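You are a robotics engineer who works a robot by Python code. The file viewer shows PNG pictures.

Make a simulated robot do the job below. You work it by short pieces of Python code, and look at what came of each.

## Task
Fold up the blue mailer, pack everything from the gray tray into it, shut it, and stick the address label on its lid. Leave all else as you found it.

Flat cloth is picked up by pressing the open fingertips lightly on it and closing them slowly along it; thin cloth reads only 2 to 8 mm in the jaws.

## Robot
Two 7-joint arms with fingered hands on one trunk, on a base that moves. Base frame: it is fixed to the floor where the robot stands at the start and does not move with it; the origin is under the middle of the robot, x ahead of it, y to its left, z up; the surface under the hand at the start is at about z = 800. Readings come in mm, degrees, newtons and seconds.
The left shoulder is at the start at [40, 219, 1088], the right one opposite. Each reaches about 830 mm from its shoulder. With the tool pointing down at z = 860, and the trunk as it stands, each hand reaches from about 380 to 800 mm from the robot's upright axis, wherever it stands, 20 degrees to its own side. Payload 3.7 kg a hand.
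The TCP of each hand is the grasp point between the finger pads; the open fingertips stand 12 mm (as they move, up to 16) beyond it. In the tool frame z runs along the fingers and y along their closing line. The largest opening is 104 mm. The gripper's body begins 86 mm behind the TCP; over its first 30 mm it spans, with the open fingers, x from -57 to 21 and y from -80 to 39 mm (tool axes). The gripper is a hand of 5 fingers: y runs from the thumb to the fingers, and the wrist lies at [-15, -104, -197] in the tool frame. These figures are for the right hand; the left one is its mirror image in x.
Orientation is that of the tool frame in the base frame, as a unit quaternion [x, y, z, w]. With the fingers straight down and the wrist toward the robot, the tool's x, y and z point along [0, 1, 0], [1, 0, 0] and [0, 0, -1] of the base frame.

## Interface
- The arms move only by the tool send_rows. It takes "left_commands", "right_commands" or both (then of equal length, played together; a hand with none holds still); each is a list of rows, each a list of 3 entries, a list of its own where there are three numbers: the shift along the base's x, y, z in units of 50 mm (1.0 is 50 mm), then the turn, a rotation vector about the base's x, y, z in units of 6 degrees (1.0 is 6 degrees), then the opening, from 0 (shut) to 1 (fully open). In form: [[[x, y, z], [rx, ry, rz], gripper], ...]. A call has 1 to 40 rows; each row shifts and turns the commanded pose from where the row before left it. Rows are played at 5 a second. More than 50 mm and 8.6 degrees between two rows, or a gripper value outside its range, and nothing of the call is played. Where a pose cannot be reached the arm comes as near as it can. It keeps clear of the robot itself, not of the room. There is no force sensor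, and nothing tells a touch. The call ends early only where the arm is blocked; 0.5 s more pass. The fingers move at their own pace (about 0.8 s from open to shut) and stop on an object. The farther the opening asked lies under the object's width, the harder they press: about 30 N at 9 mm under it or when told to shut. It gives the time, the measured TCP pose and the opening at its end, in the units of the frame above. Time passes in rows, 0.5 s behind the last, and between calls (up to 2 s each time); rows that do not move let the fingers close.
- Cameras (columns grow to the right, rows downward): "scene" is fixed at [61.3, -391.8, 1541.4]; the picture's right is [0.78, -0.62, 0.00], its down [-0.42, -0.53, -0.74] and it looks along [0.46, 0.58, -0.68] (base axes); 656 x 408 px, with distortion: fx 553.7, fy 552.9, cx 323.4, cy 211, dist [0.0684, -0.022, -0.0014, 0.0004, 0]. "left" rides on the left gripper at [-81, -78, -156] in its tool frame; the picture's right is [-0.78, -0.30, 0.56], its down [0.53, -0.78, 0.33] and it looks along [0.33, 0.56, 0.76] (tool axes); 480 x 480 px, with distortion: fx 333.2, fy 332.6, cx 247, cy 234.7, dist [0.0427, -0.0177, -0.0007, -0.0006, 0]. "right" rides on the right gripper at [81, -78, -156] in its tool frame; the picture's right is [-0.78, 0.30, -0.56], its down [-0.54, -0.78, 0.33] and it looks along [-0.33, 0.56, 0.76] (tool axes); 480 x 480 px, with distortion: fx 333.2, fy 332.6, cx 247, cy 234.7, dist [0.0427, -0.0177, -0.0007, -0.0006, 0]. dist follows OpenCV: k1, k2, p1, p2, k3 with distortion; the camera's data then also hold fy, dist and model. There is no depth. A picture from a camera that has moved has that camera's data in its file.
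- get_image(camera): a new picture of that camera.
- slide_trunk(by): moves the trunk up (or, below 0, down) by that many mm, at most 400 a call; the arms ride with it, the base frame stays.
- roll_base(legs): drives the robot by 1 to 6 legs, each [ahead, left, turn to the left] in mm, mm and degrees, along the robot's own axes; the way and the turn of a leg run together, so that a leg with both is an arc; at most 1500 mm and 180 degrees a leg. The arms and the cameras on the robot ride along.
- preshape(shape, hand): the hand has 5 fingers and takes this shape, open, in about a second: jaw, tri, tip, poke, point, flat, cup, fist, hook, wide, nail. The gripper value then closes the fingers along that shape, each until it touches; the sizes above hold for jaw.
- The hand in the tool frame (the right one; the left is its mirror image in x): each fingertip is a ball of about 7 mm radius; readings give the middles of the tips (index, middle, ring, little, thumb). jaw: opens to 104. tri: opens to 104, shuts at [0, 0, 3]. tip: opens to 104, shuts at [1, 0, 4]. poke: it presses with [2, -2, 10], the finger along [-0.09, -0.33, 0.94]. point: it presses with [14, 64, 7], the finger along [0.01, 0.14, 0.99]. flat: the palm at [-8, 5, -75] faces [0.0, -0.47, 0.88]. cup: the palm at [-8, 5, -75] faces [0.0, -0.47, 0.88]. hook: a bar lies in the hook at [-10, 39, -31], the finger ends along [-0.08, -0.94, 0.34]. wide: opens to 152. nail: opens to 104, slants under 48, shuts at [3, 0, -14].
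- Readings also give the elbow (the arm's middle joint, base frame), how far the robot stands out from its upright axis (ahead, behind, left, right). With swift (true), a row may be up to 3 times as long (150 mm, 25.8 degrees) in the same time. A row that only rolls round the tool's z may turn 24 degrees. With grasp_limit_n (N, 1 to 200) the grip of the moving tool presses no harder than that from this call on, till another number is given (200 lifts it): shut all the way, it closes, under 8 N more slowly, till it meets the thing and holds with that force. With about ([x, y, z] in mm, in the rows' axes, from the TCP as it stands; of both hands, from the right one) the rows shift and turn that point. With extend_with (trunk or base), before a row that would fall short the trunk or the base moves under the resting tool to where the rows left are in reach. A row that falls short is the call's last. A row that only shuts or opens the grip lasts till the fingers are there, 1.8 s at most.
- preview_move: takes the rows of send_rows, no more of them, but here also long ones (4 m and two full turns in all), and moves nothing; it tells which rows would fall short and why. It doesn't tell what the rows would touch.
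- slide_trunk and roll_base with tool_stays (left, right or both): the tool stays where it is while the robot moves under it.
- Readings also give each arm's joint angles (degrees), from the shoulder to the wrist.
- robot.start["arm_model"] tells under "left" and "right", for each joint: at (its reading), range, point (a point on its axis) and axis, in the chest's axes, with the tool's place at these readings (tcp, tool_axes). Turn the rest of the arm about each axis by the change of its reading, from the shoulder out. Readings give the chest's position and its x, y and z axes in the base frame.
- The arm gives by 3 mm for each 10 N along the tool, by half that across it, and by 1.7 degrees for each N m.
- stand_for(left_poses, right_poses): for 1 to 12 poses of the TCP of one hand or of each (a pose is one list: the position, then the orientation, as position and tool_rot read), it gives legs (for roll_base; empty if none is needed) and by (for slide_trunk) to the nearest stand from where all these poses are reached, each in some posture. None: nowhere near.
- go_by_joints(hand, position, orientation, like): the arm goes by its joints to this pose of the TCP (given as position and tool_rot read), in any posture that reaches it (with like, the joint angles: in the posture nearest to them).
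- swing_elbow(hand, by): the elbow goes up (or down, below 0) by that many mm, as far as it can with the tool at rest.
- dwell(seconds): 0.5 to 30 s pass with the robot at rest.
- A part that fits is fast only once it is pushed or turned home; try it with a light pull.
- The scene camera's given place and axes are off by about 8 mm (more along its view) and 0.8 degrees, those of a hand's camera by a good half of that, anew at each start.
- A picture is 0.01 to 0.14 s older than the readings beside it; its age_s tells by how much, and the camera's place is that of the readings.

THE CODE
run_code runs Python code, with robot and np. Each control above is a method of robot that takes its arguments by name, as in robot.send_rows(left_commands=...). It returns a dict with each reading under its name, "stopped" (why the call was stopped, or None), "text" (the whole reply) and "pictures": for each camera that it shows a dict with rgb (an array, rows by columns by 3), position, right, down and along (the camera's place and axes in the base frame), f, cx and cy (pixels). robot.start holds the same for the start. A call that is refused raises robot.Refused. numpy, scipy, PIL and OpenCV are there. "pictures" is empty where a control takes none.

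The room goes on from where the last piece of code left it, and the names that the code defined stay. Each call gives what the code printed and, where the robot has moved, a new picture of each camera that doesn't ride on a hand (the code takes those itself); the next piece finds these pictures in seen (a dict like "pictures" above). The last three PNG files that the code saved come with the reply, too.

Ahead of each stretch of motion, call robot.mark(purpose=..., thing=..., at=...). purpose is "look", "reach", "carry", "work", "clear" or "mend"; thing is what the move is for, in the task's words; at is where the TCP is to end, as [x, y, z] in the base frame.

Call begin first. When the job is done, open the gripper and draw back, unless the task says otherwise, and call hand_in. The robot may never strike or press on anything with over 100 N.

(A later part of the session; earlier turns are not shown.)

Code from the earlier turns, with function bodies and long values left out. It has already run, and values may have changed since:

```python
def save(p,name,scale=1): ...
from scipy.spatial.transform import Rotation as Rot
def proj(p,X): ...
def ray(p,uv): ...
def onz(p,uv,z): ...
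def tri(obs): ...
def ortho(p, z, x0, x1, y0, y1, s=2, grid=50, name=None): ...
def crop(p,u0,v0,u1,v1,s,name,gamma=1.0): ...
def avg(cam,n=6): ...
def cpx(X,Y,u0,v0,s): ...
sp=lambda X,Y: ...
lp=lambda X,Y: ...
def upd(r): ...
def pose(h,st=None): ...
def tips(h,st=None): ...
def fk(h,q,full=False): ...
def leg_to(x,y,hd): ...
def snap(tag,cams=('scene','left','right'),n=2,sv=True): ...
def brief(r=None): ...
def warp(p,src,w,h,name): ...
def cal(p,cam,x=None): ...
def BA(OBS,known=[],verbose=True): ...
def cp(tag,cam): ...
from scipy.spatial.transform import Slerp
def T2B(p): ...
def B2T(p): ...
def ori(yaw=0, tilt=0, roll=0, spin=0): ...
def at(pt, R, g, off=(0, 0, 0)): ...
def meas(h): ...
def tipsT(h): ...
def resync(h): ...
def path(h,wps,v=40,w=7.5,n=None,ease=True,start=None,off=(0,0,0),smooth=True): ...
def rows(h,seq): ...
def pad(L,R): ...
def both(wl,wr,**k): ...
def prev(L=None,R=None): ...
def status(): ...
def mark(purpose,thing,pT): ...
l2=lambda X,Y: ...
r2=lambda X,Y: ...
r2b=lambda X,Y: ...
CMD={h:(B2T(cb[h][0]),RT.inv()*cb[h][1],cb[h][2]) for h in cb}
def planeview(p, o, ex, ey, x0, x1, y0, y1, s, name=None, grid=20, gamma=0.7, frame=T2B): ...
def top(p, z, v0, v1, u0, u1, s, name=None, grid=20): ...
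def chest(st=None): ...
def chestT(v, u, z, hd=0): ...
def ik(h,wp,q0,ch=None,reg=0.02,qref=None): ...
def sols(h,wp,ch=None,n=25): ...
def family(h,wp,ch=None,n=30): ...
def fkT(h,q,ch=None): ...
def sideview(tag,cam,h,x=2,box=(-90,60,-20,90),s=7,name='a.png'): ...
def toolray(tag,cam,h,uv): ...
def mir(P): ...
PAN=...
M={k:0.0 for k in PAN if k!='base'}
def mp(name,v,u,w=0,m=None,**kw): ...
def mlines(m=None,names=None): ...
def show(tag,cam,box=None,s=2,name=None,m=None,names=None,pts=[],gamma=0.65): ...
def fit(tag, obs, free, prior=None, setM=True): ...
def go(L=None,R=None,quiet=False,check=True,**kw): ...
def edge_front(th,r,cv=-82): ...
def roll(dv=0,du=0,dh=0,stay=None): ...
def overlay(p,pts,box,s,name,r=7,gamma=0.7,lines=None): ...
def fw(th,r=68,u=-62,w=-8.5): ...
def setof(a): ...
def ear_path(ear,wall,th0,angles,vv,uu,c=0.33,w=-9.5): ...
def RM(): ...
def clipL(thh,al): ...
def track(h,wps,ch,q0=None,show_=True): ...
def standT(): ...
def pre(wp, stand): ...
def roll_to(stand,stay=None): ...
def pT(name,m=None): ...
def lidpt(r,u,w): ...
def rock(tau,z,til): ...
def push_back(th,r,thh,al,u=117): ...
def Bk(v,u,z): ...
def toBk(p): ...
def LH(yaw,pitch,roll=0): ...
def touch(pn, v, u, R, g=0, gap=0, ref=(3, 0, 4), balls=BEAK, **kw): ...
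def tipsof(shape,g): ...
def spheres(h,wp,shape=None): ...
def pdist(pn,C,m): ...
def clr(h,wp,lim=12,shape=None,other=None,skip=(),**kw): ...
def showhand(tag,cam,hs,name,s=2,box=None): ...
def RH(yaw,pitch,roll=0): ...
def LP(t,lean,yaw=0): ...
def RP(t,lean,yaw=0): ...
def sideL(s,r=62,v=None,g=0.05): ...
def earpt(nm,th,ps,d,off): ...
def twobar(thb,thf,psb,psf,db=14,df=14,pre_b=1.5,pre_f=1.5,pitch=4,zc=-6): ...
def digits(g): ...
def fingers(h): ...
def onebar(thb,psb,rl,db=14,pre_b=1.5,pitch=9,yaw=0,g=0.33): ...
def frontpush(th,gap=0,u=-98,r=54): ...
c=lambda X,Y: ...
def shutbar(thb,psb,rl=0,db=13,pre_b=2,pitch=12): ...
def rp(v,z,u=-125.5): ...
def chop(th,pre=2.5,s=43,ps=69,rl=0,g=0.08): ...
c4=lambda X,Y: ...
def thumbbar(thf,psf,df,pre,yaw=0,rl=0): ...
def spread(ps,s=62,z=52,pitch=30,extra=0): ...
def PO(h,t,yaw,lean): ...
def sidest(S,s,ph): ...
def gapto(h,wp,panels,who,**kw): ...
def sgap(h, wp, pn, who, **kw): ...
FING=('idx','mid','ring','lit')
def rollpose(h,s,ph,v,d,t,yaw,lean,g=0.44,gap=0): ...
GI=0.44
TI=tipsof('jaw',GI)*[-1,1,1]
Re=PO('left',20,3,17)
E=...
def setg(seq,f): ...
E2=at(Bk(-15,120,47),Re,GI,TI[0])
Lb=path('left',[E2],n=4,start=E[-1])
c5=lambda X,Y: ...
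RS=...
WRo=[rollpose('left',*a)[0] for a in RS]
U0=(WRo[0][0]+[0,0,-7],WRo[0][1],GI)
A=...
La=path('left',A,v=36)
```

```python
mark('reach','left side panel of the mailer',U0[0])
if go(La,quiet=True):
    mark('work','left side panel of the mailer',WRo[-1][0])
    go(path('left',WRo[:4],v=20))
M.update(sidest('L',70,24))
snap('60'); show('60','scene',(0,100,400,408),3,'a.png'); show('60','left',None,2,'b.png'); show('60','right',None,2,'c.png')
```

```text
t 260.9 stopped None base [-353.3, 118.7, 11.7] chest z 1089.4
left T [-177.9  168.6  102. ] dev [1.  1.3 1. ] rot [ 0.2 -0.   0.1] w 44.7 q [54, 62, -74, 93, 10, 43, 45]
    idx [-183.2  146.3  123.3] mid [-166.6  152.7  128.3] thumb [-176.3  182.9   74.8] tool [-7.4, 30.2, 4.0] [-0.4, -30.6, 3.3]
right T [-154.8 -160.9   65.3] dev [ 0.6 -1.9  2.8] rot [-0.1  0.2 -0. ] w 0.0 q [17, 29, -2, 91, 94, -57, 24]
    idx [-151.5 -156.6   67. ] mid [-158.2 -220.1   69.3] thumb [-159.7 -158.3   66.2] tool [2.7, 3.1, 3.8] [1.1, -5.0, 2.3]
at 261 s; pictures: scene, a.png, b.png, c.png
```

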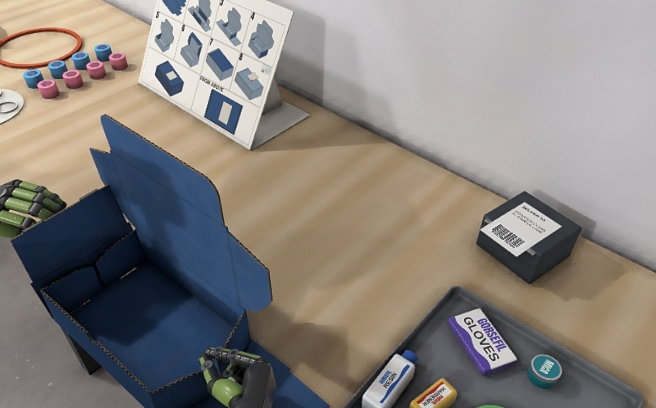

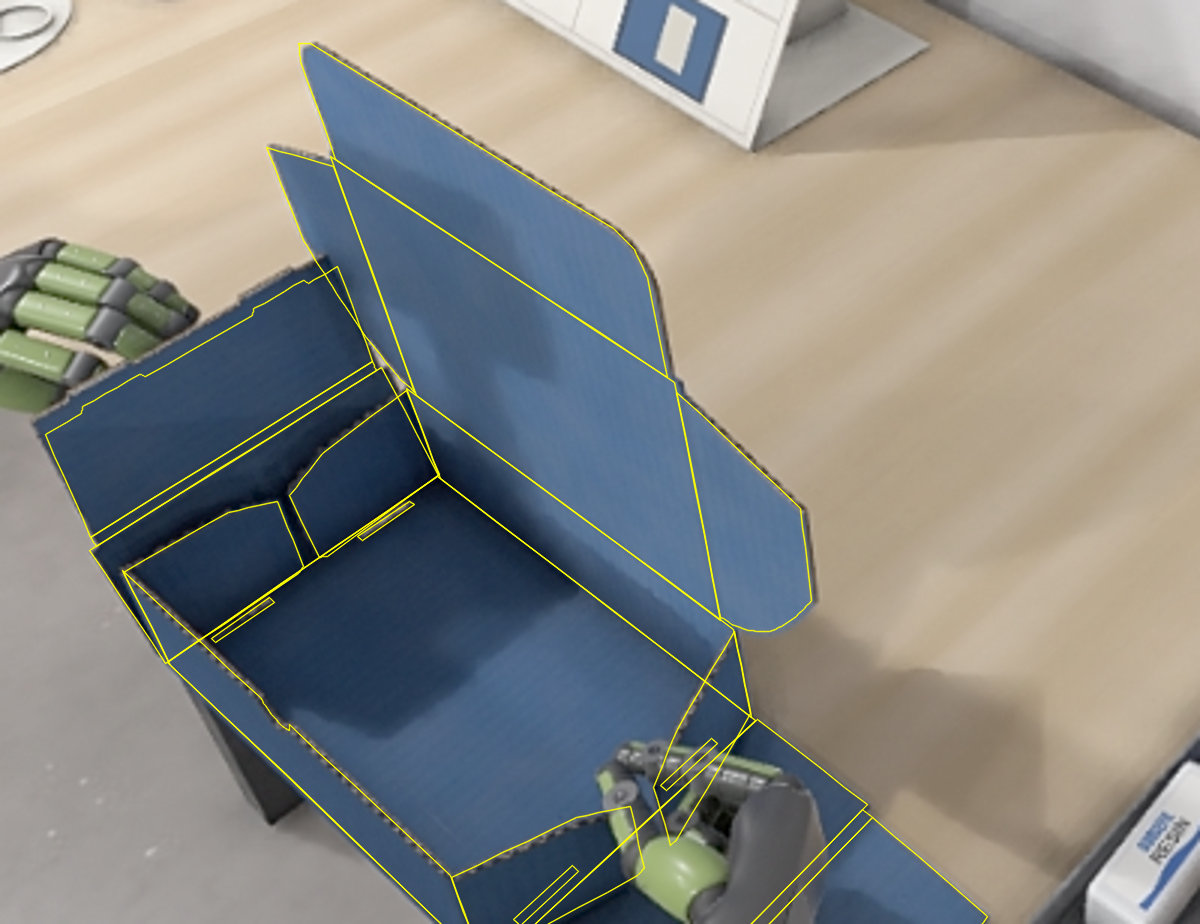

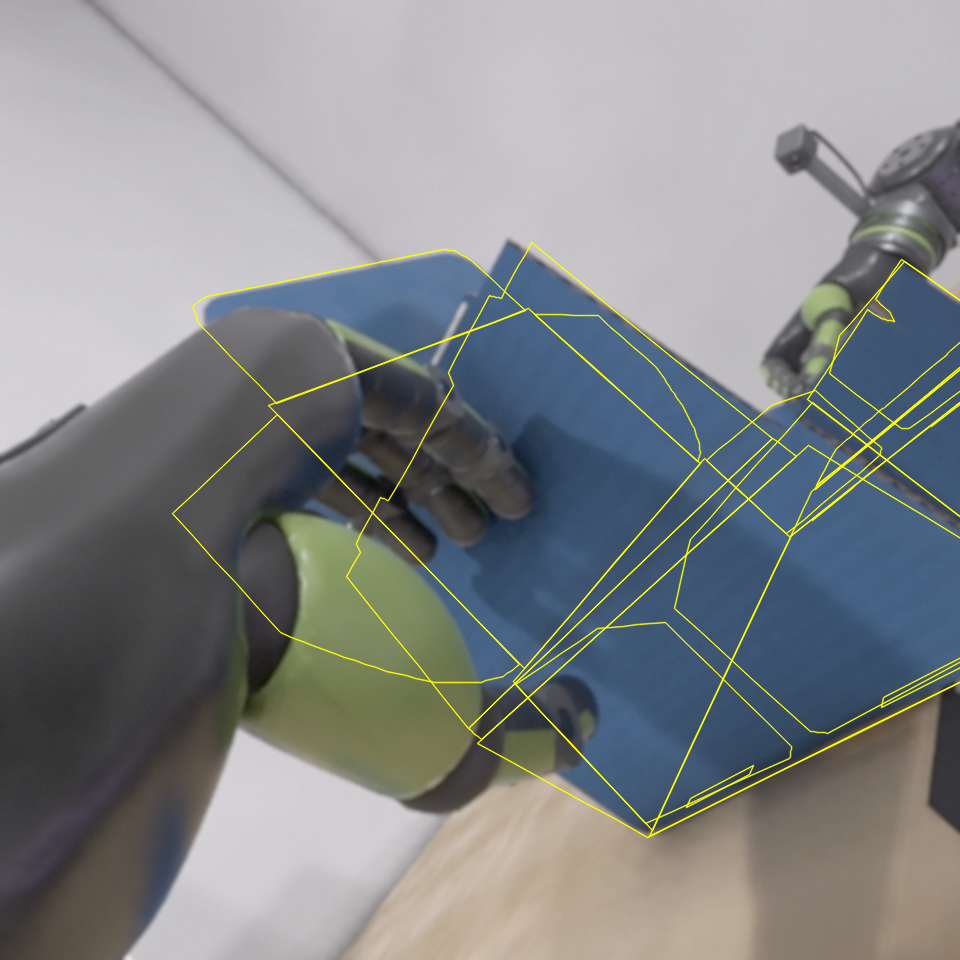

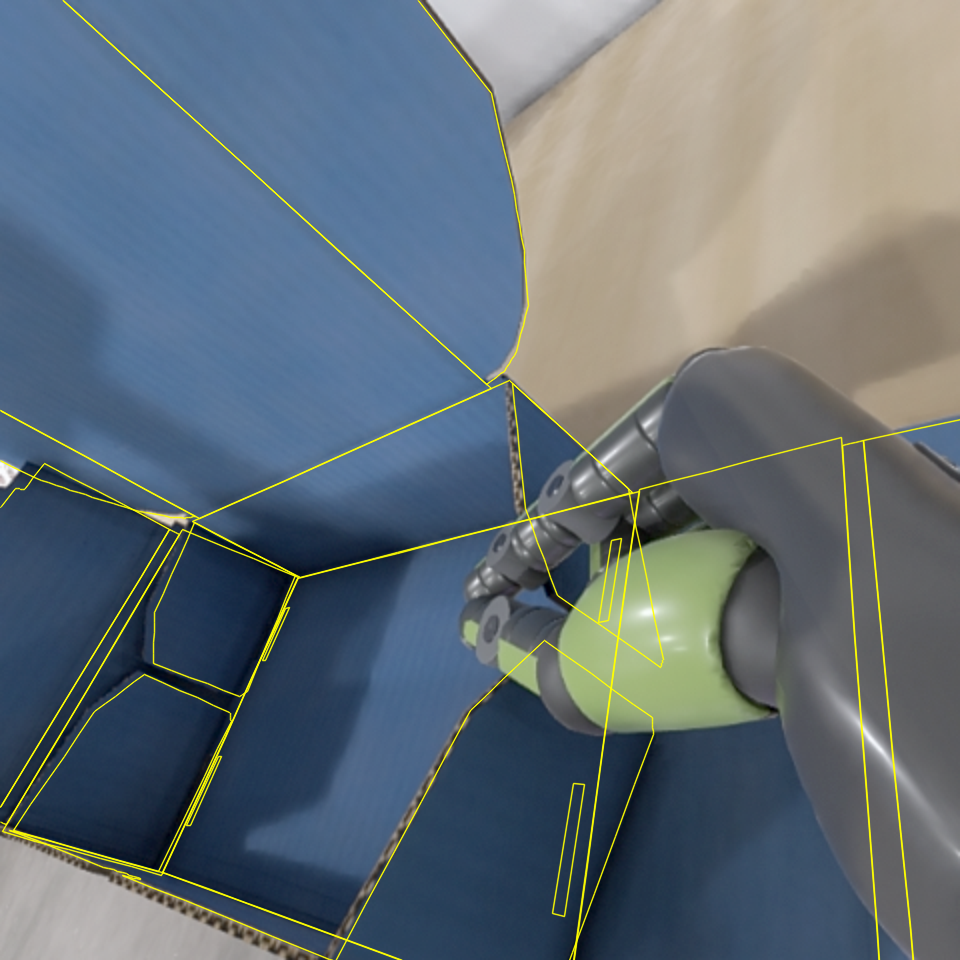

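```python
M['du']-=1.0
WRo=[rollpose('left',*a)[0] for a in RS]
go(path('left',WRo[4:7],v=14))
M.update(sidest('L',90,92))
snap('61'); show('61','scene',(0,100,400,408),3,'a.png'); show('61','left',None,2,'b.png'); show('61','right',None,2,'c.png')
```

```text
t 263.0 stopped None base [-353.3, 118.7, 11.7] chest z 1089.4
left T [-162.8   95.7   83.8] dev [-0.7 -0.1  2.7] rot [0.1 0.1 0. ] w 47.3 q [84, 54, -102, 104, -18, 13, 66]
    idx [-167.8   63.9   93.2] mid [-152.9   69.5  100.6] thumb [-159.6  121.2   66.8] tool [-6.3, 32.7, 3.9] [-0.4, -30.6, 3.3]
right T [-154.9 -160.6   65.7] dev [ 0.5 -1.6  3.2] rot [ 0.1 -0.  -0. ] w 0.0 q [17, 29, -2, 91, 94, -57, 24]
    idx [-151.6 -156.4   67.4] mid [-158.2 -219.9   69.5] thumb [-160.1 -158.9   65.3] tool [2.7, 3.1, 3.8] [-0.3, -5.2, 1.7]
at 263 s; pictures: scene, a.png, b.png, c.png
```

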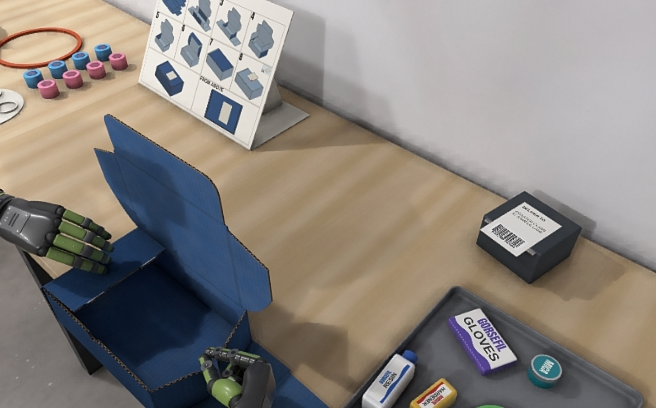

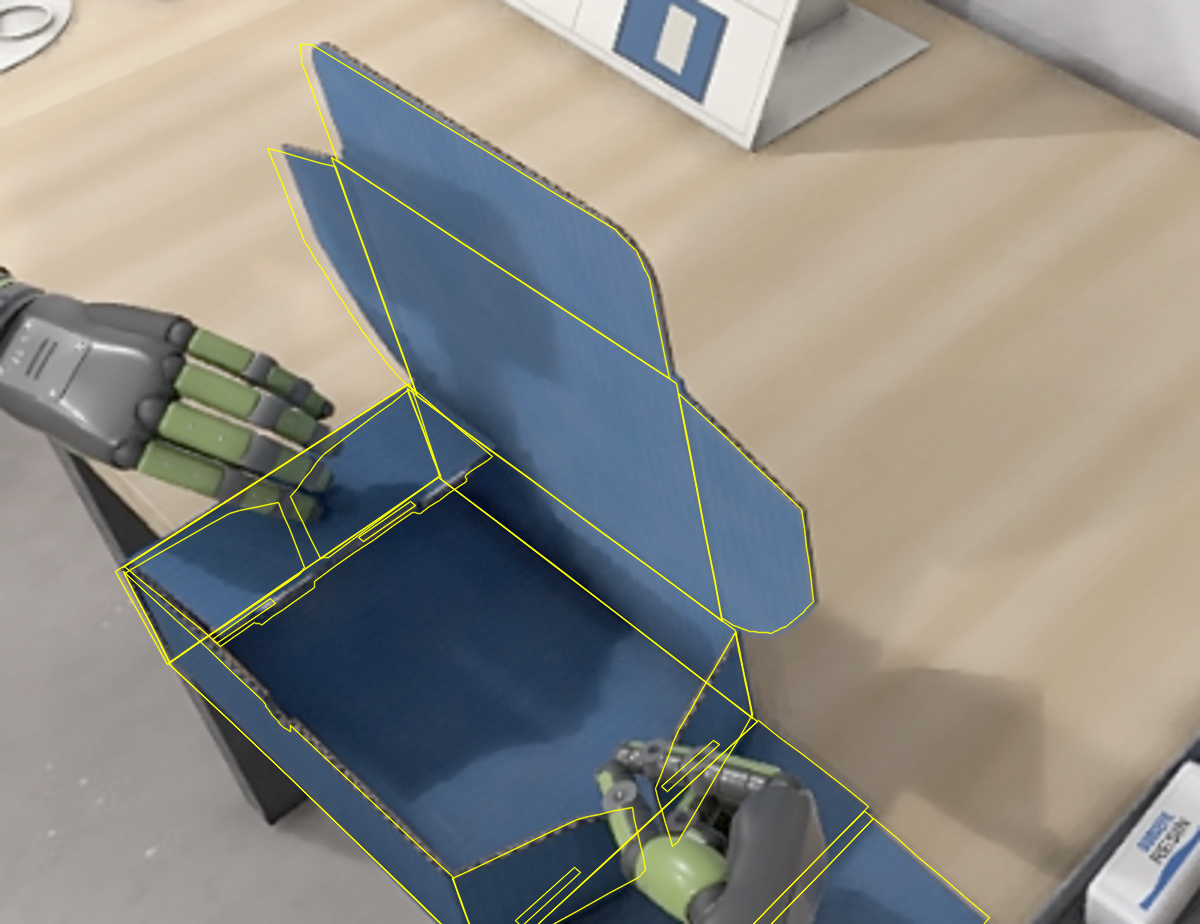

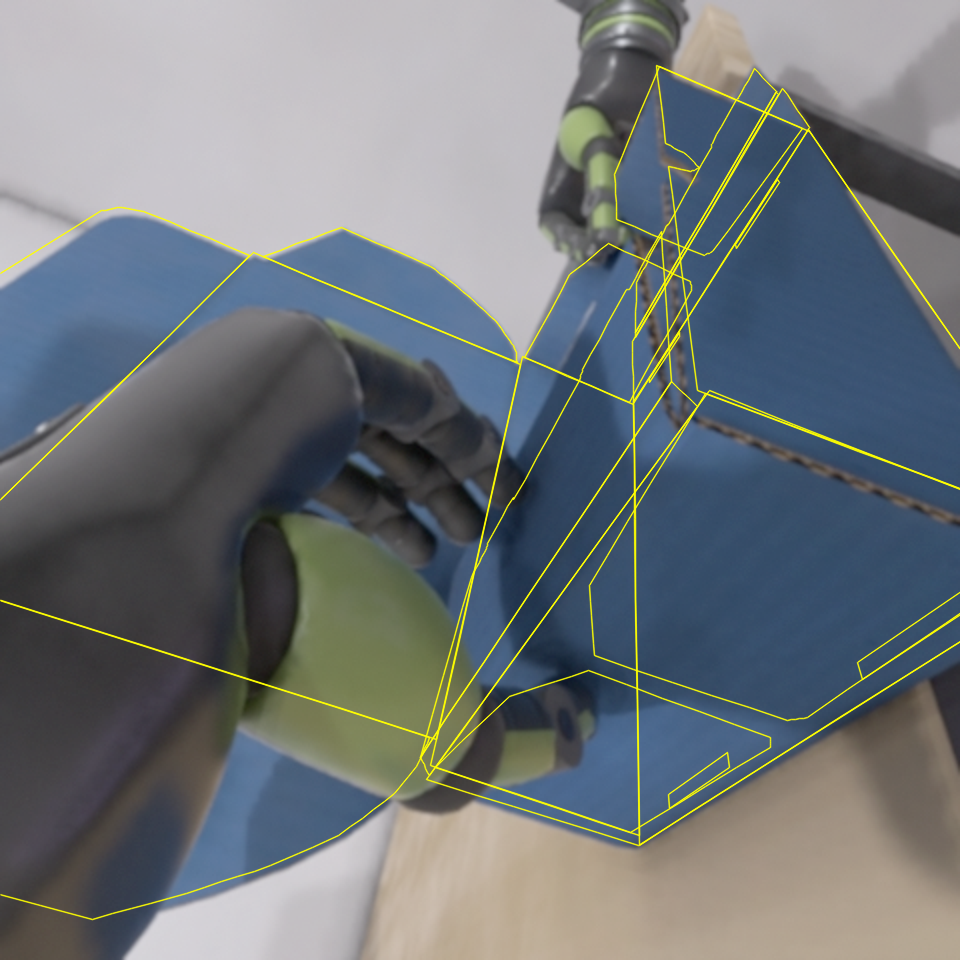

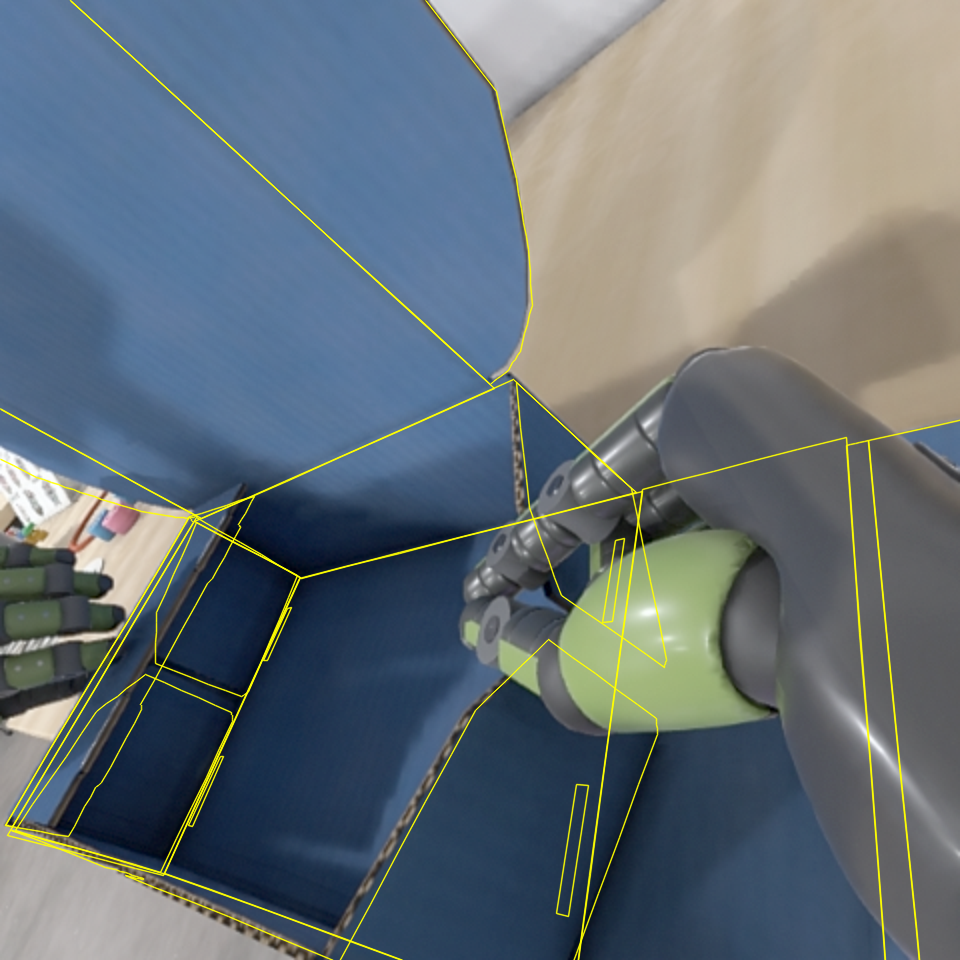

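```python
import inspect
status()
print(M)
print(RS)
for w in WRo: print(np.round(w[0],1), w[2])
snap('62')
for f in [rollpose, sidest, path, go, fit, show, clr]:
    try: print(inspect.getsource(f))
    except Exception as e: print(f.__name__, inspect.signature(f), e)
```

```text
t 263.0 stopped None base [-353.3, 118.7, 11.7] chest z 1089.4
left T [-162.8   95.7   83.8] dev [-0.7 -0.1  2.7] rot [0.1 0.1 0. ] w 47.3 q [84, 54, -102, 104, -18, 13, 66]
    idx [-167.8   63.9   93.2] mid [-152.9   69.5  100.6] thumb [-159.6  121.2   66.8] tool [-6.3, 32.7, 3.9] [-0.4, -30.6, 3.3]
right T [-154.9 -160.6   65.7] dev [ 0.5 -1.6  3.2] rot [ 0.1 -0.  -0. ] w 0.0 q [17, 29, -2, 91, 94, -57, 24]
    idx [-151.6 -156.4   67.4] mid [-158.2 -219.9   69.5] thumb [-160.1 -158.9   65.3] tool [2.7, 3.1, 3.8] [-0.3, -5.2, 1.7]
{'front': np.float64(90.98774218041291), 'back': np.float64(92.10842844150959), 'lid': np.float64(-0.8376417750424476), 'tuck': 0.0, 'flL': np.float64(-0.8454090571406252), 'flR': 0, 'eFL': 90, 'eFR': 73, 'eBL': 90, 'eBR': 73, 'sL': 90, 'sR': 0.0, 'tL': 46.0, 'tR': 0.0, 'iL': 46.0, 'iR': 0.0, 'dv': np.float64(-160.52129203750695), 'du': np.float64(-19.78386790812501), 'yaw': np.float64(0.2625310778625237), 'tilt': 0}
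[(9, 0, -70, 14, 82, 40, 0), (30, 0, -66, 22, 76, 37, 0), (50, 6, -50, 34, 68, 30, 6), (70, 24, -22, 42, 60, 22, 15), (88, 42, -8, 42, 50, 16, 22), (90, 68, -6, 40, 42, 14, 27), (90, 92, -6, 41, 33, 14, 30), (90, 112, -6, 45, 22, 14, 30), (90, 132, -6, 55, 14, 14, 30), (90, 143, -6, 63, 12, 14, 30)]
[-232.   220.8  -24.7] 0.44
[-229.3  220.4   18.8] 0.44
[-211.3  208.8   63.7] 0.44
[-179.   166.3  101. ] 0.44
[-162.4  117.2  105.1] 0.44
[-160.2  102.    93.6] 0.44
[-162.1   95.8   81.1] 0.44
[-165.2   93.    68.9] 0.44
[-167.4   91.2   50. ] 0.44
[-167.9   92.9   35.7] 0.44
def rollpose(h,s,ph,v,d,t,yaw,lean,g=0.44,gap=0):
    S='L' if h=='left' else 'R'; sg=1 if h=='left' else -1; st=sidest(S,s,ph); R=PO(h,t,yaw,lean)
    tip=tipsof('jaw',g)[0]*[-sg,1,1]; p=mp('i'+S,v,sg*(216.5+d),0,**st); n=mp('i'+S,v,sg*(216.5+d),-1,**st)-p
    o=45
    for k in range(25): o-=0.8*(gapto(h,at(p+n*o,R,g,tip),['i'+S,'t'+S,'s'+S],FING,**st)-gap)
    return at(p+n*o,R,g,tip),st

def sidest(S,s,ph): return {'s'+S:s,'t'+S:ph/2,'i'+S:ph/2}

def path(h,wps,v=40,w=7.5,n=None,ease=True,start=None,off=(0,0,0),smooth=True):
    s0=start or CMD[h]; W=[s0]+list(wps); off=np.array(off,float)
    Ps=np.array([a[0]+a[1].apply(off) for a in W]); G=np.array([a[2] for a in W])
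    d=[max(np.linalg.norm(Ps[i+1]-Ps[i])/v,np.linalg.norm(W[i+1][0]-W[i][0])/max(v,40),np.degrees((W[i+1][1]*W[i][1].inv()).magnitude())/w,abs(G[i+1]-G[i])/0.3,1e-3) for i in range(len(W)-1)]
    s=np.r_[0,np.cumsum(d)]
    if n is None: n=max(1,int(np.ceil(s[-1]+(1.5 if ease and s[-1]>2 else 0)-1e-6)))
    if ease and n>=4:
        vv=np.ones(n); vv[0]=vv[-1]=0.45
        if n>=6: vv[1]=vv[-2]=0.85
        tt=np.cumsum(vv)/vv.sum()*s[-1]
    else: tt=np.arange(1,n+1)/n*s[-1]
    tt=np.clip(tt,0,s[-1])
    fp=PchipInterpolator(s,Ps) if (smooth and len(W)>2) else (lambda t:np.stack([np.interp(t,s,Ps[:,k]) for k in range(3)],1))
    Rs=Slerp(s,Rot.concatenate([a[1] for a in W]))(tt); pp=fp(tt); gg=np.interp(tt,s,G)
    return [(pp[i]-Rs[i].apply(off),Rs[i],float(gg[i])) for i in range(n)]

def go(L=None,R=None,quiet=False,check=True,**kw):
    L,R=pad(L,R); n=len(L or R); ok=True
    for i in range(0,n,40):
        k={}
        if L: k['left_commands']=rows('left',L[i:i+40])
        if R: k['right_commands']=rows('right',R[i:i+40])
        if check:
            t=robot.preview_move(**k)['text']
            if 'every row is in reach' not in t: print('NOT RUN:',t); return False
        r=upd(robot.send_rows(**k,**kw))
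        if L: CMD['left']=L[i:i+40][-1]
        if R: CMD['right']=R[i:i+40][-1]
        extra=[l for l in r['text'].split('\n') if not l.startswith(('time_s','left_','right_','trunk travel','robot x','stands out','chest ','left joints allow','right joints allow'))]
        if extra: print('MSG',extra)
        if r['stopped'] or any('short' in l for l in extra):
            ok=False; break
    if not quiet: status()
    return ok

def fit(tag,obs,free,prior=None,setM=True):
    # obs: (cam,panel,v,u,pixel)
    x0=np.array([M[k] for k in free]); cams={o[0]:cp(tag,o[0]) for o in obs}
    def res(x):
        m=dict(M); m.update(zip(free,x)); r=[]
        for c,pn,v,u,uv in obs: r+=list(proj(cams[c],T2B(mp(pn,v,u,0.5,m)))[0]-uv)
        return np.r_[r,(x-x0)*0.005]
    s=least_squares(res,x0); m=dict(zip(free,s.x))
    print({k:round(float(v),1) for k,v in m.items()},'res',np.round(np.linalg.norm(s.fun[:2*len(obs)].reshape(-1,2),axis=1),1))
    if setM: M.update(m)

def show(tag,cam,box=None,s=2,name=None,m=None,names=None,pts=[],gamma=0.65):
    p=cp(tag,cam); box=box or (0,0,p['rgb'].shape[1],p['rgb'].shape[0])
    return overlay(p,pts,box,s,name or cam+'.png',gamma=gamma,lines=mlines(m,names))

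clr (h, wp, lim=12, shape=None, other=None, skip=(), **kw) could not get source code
at 263 s; pictures: scene.png, left.png, right.png
```

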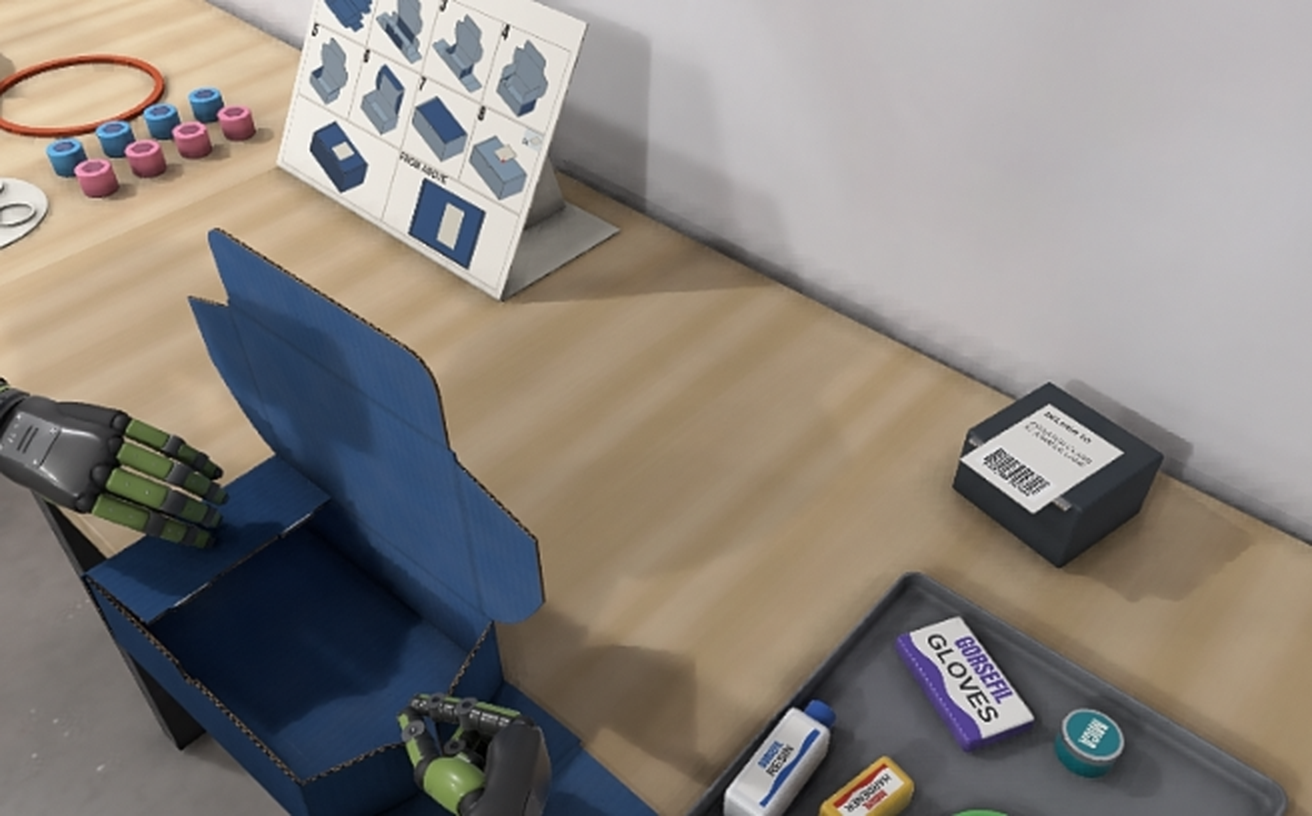

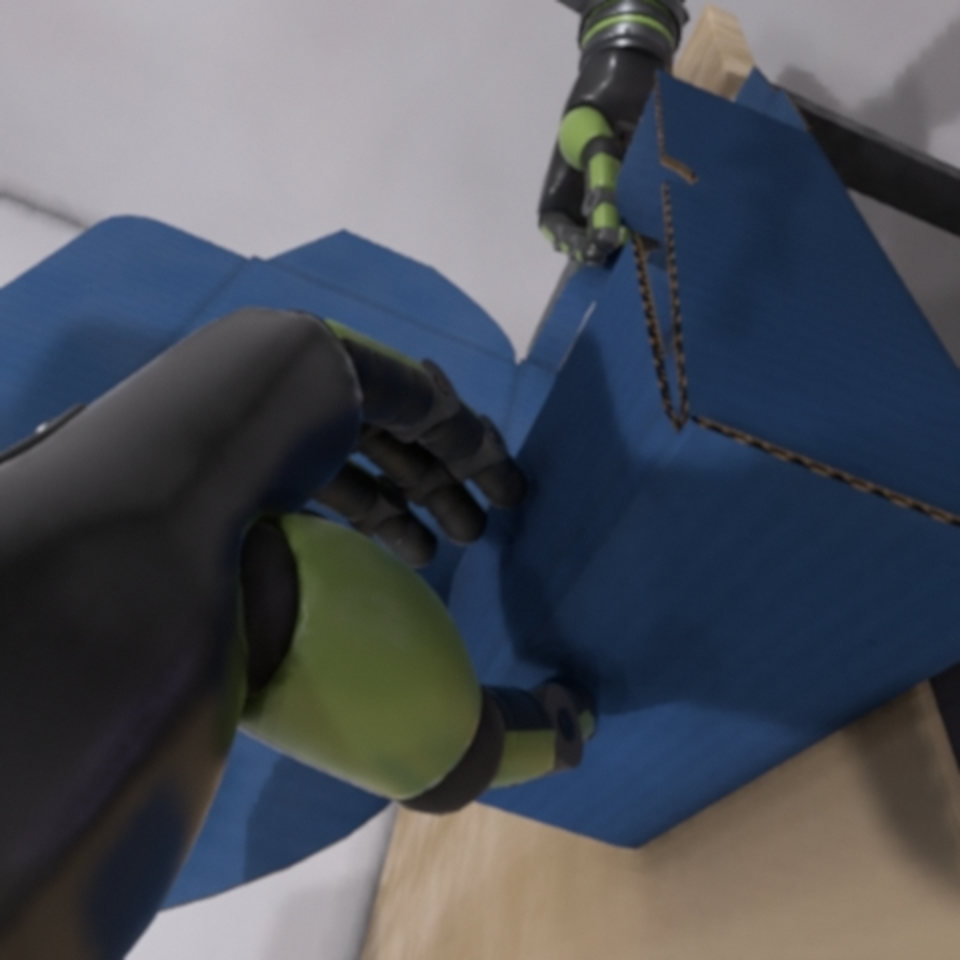

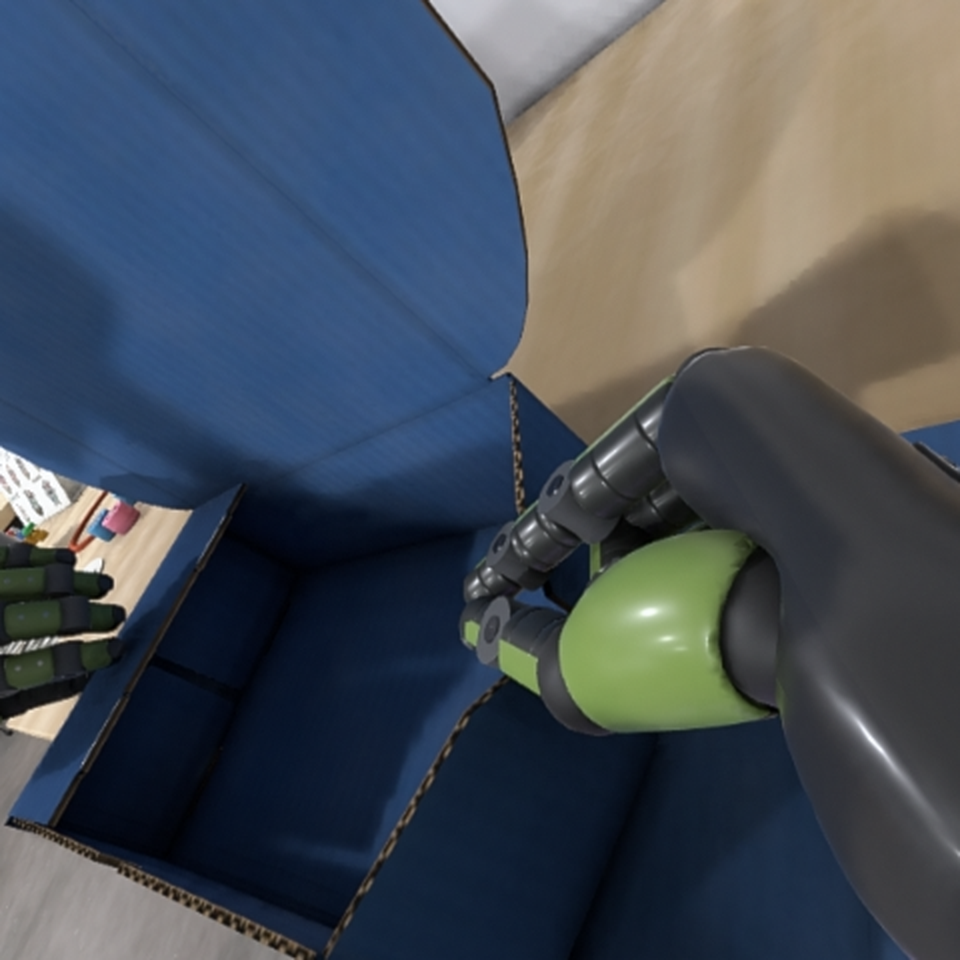

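```python
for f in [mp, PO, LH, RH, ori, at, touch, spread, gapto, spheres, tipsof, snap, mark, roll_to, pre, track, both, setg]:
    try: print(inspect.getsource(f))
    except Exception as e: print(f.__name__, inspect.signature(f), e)
print(PAN)
show('62','scene',(0,100,400,408),3,'scene.png'); show('62','left'); show('62','right')
```

```text
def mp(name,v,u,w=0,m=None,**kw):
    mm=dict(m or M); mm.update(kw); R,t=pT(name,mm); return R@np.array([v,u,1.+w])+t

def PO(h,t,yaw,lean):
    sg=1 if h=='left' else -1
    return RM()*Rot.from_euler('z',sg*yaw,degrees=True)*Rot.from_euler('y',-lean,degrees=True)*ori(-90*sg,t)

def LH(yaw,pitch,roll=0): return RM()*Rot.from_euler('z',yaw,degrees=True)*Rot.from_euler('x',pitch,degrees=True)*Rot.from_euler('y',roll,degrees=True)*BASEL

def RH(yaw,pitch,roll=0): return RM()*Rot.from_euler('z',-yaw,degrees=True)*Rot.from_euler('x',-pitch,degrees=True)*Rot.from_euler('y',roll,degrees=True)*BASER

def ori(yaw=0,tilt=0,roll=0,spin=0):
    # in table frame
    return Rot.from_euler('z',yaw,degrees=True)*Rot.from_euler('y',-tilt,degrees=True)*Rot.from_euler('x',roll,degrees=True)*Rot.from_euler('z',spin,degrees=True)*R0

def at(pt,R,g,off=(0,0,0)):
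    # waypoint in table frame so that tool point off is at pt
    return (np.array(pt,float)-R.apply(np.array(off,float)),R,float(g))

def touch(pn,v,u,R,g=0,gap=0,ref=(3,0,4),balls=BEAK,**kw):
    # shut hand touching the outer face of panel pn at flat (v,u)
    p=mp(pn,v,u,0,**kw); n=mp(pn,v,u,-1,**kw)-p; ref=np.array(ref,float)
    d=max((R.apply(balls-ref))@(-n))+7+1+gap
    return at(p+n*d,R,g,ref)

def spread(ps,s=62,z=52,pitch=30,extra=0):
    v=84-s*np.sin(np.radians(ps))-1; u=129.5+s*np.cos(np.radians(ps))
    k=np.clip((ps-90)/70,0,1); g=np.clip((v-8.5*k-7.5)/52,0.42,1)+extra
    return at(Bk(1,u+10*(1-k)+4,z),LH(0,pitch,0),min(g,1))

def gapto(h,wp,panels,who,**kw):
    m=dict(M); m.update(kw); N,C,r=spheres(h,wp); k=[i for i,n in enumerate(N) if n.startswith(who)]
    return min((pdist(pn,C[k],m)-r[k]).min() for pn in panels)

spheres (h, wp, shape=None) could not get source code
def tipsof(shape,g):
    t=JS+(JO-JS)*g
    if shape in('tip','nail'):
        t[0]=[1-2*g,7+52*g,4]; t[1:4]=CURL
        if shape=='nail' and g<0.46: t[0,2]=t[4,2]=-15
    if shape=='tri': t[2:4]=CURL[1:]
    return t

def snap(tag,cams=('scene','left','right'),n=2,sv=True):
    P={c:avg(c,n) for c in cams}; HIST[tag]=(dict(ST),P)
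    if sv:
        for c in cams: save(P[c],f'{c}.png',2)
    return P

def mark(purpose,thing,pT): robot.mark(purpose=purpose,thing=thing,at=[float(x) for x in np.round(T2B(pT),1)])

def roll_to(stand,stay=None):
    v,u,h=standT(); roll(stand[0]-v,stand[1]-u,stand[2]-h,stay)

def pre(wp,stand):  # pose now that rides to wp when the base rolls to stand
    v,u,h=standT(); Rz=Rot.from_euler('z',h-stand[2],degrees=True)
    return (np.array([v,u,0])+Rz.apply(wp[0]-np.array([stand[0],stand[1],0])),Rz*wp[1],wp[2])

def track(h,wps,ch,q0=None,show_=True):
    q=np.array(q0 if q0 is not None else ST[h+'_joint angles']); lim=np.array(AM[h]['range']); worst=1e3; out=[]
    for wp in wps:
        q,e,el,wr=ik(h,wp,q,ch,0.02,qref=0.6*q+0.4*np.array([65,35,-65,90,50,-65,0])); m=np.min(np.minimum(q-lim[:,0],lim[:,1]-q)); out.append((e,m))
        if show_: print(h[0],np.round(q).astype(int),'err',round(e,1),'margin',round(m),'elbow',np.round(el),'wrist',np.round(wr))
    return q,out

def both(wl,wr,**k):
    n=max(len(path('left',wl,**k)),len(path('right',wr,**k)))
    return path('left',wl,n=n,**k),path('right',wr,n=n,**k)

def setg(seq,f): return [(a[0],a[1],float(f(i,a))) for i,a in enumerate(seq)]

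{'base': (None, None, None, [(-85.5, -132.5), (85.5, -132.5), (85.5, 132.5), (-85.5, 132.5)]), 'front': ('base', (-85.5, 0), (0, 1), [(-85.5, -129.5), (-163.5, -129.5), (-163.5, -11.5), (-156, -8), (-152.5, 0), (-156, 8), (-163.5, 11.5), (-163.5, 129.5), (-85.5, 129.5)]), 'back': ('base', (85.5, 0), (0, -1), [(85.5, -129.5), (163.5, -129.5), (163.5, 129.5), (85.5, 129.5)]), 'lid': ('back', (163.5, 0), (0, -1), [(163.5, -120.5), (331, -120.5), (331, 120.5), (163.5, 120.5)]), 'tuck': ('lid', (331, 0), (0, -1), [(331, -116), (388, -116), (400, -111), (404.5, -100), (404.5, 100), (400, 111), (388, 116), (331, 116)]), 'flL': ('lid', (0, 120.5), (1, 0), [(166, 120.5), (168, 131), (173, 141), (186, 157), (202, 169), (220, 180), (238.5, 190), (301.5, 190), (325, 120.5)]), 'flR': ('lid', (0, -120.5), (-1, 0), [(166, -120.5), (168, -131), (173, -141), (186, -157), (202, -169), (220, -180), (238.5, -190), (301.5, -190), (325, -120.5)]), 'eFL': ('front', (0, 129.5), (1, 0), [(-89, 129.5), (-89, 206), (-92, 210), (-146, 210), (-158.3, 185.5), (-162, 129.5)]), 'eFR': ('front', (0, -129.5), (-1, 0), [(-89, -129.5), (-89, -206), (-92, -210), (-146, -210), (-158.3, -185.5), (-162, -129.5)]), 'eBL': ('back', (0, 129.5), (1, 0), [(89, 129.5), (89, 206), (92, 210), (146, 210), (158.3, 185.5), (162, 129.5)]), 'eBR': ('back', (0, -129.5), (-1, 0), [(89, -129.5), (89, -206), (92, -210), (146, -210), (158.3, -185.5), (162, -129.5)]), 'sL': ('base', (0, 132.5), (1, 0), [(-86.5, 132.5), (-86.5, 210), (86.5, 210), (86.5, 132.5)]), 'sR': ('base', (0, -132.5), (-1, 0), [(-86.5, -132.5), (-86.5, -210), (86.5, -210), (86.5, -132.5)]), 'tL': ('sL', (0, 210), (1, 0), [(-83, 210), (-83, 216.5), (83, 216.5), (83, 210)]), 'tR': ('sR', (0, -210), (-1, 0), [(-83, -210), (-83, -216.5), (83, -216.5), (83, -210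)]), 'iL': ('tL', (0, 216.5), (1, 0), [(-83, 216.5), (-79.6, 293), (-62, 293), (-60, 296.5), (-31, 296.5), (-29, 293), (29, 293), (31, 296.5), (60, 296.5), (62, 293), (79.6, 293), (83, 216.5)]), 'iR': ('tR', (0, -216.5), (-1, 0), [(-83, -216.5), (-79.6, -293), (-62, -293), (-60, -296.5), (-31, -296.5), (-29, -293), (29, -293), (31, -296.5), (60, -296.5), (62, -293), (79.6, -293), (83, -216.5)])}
at 263 s; pictures: scene.png, left.png, right.png
```

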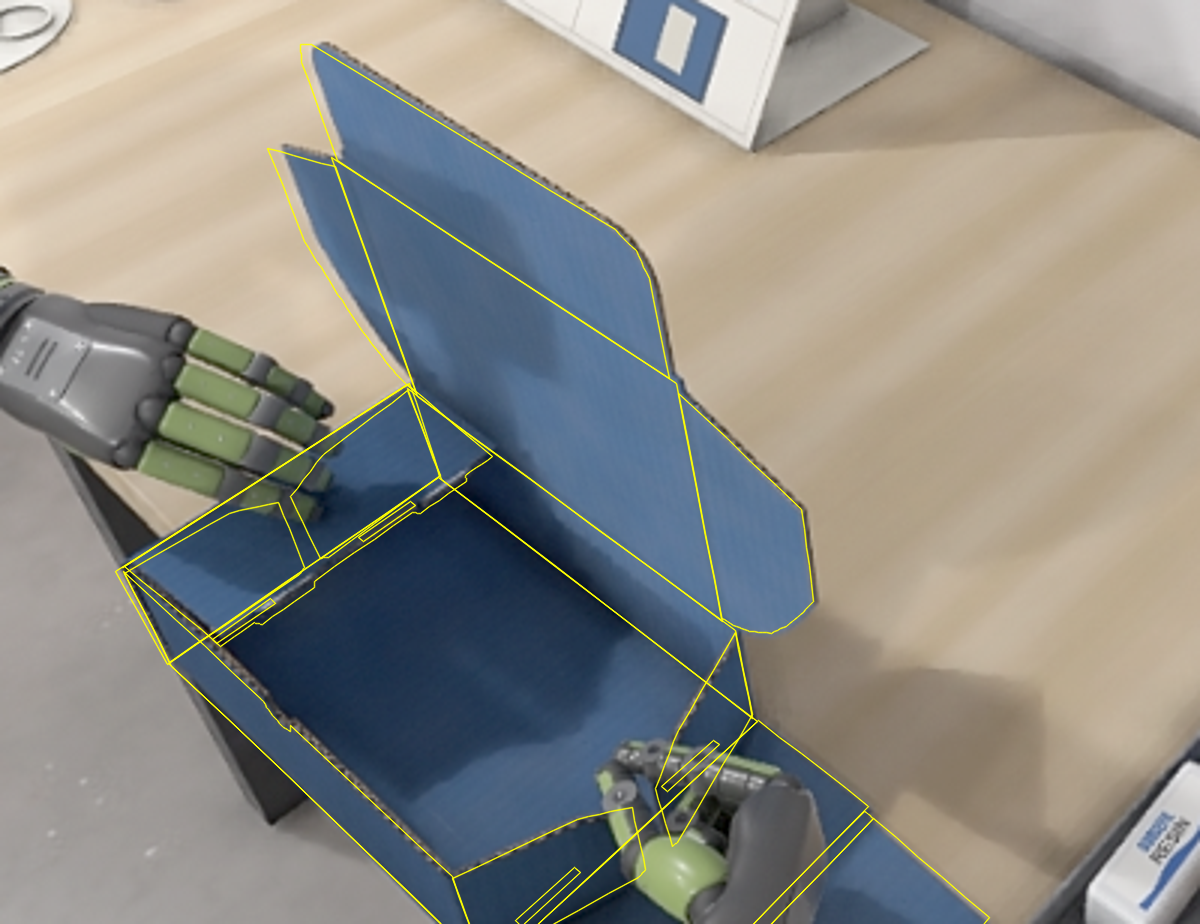

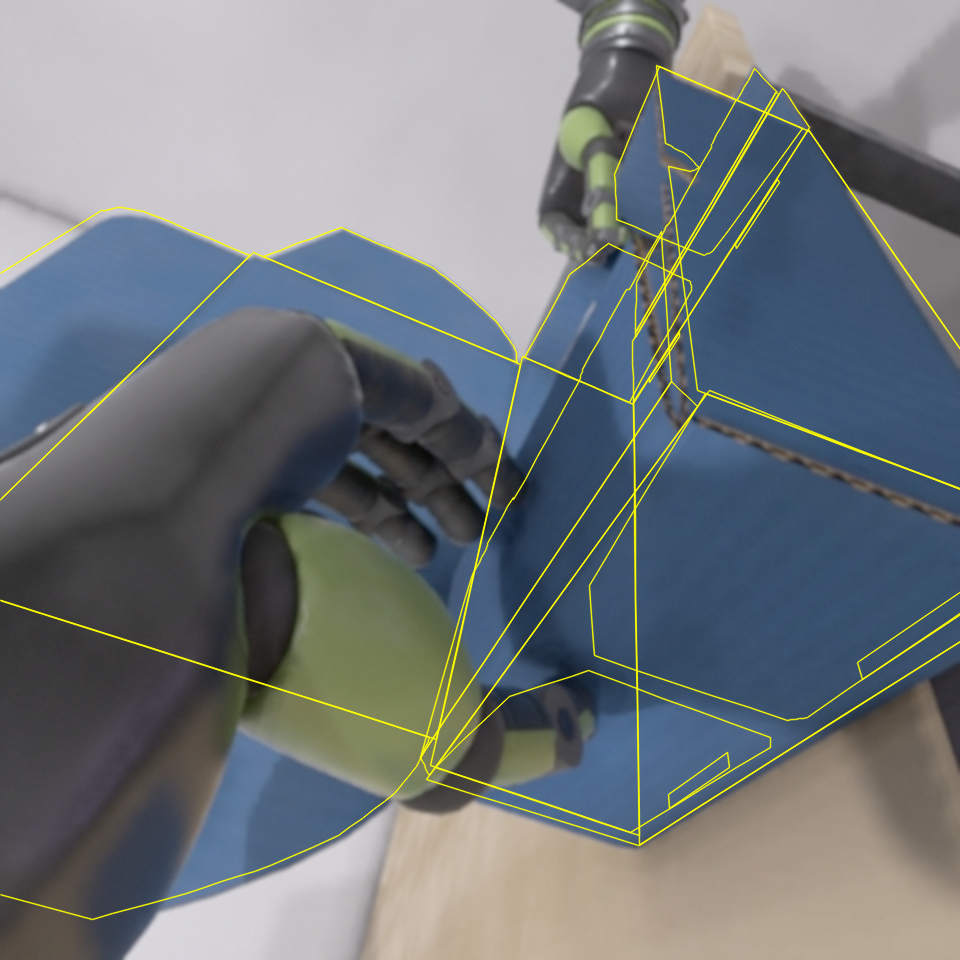

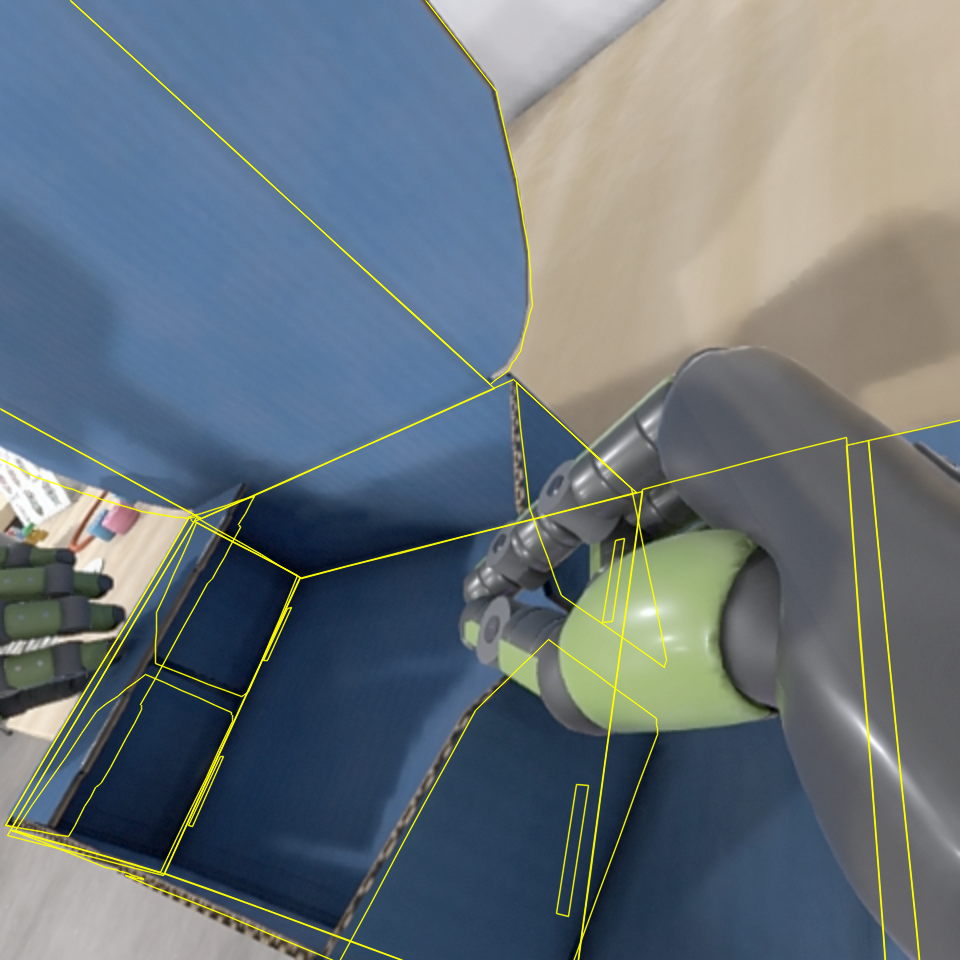

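```python
h2=lambda X,Y: np.array([X/2-0.25,Y/2-0.25])
obs=[('left','sL',86.5,133,h2(632,848)),('left','sL',-86.5,210,h2(688,420)),('left','front',-163.5,-129.5,h2(659,70)),('left','flR',301.5,-190,h2(344,230)),
('scene','sL',-86.5,210,c(124,569)),('scene','flL',301.5,190,c(283,145)),('scene','flR',301.5,-190,c(803,507)),('scene','flR',238.5,-190,c(815,600)),('scene','front',-163.5,-129.5,c(453,877)),
('right','back',163.5,-129.5,h2(510,374)),('right','flR',301.5,-190,h2(494,88))]
M0=dict(M)
fit('62',obs,['dv','du','yaw','back','front','lid'])
show('62','scene',(0,100,400,408),3,'scene.png'); show('62','left'); show('62','right')
```

```text
{'dv': -135.6, 'du': -14.4, 'yaw': 6.6, 'back': 147.2, 'front': 63.2, 'lid': -77.9} res [25.   7.7  5.5 43.7  6.4 23.5 12.1  9.3  8.  63.2 52.9]
at 263 s; pictures: scene.png, left.png, right.png
```

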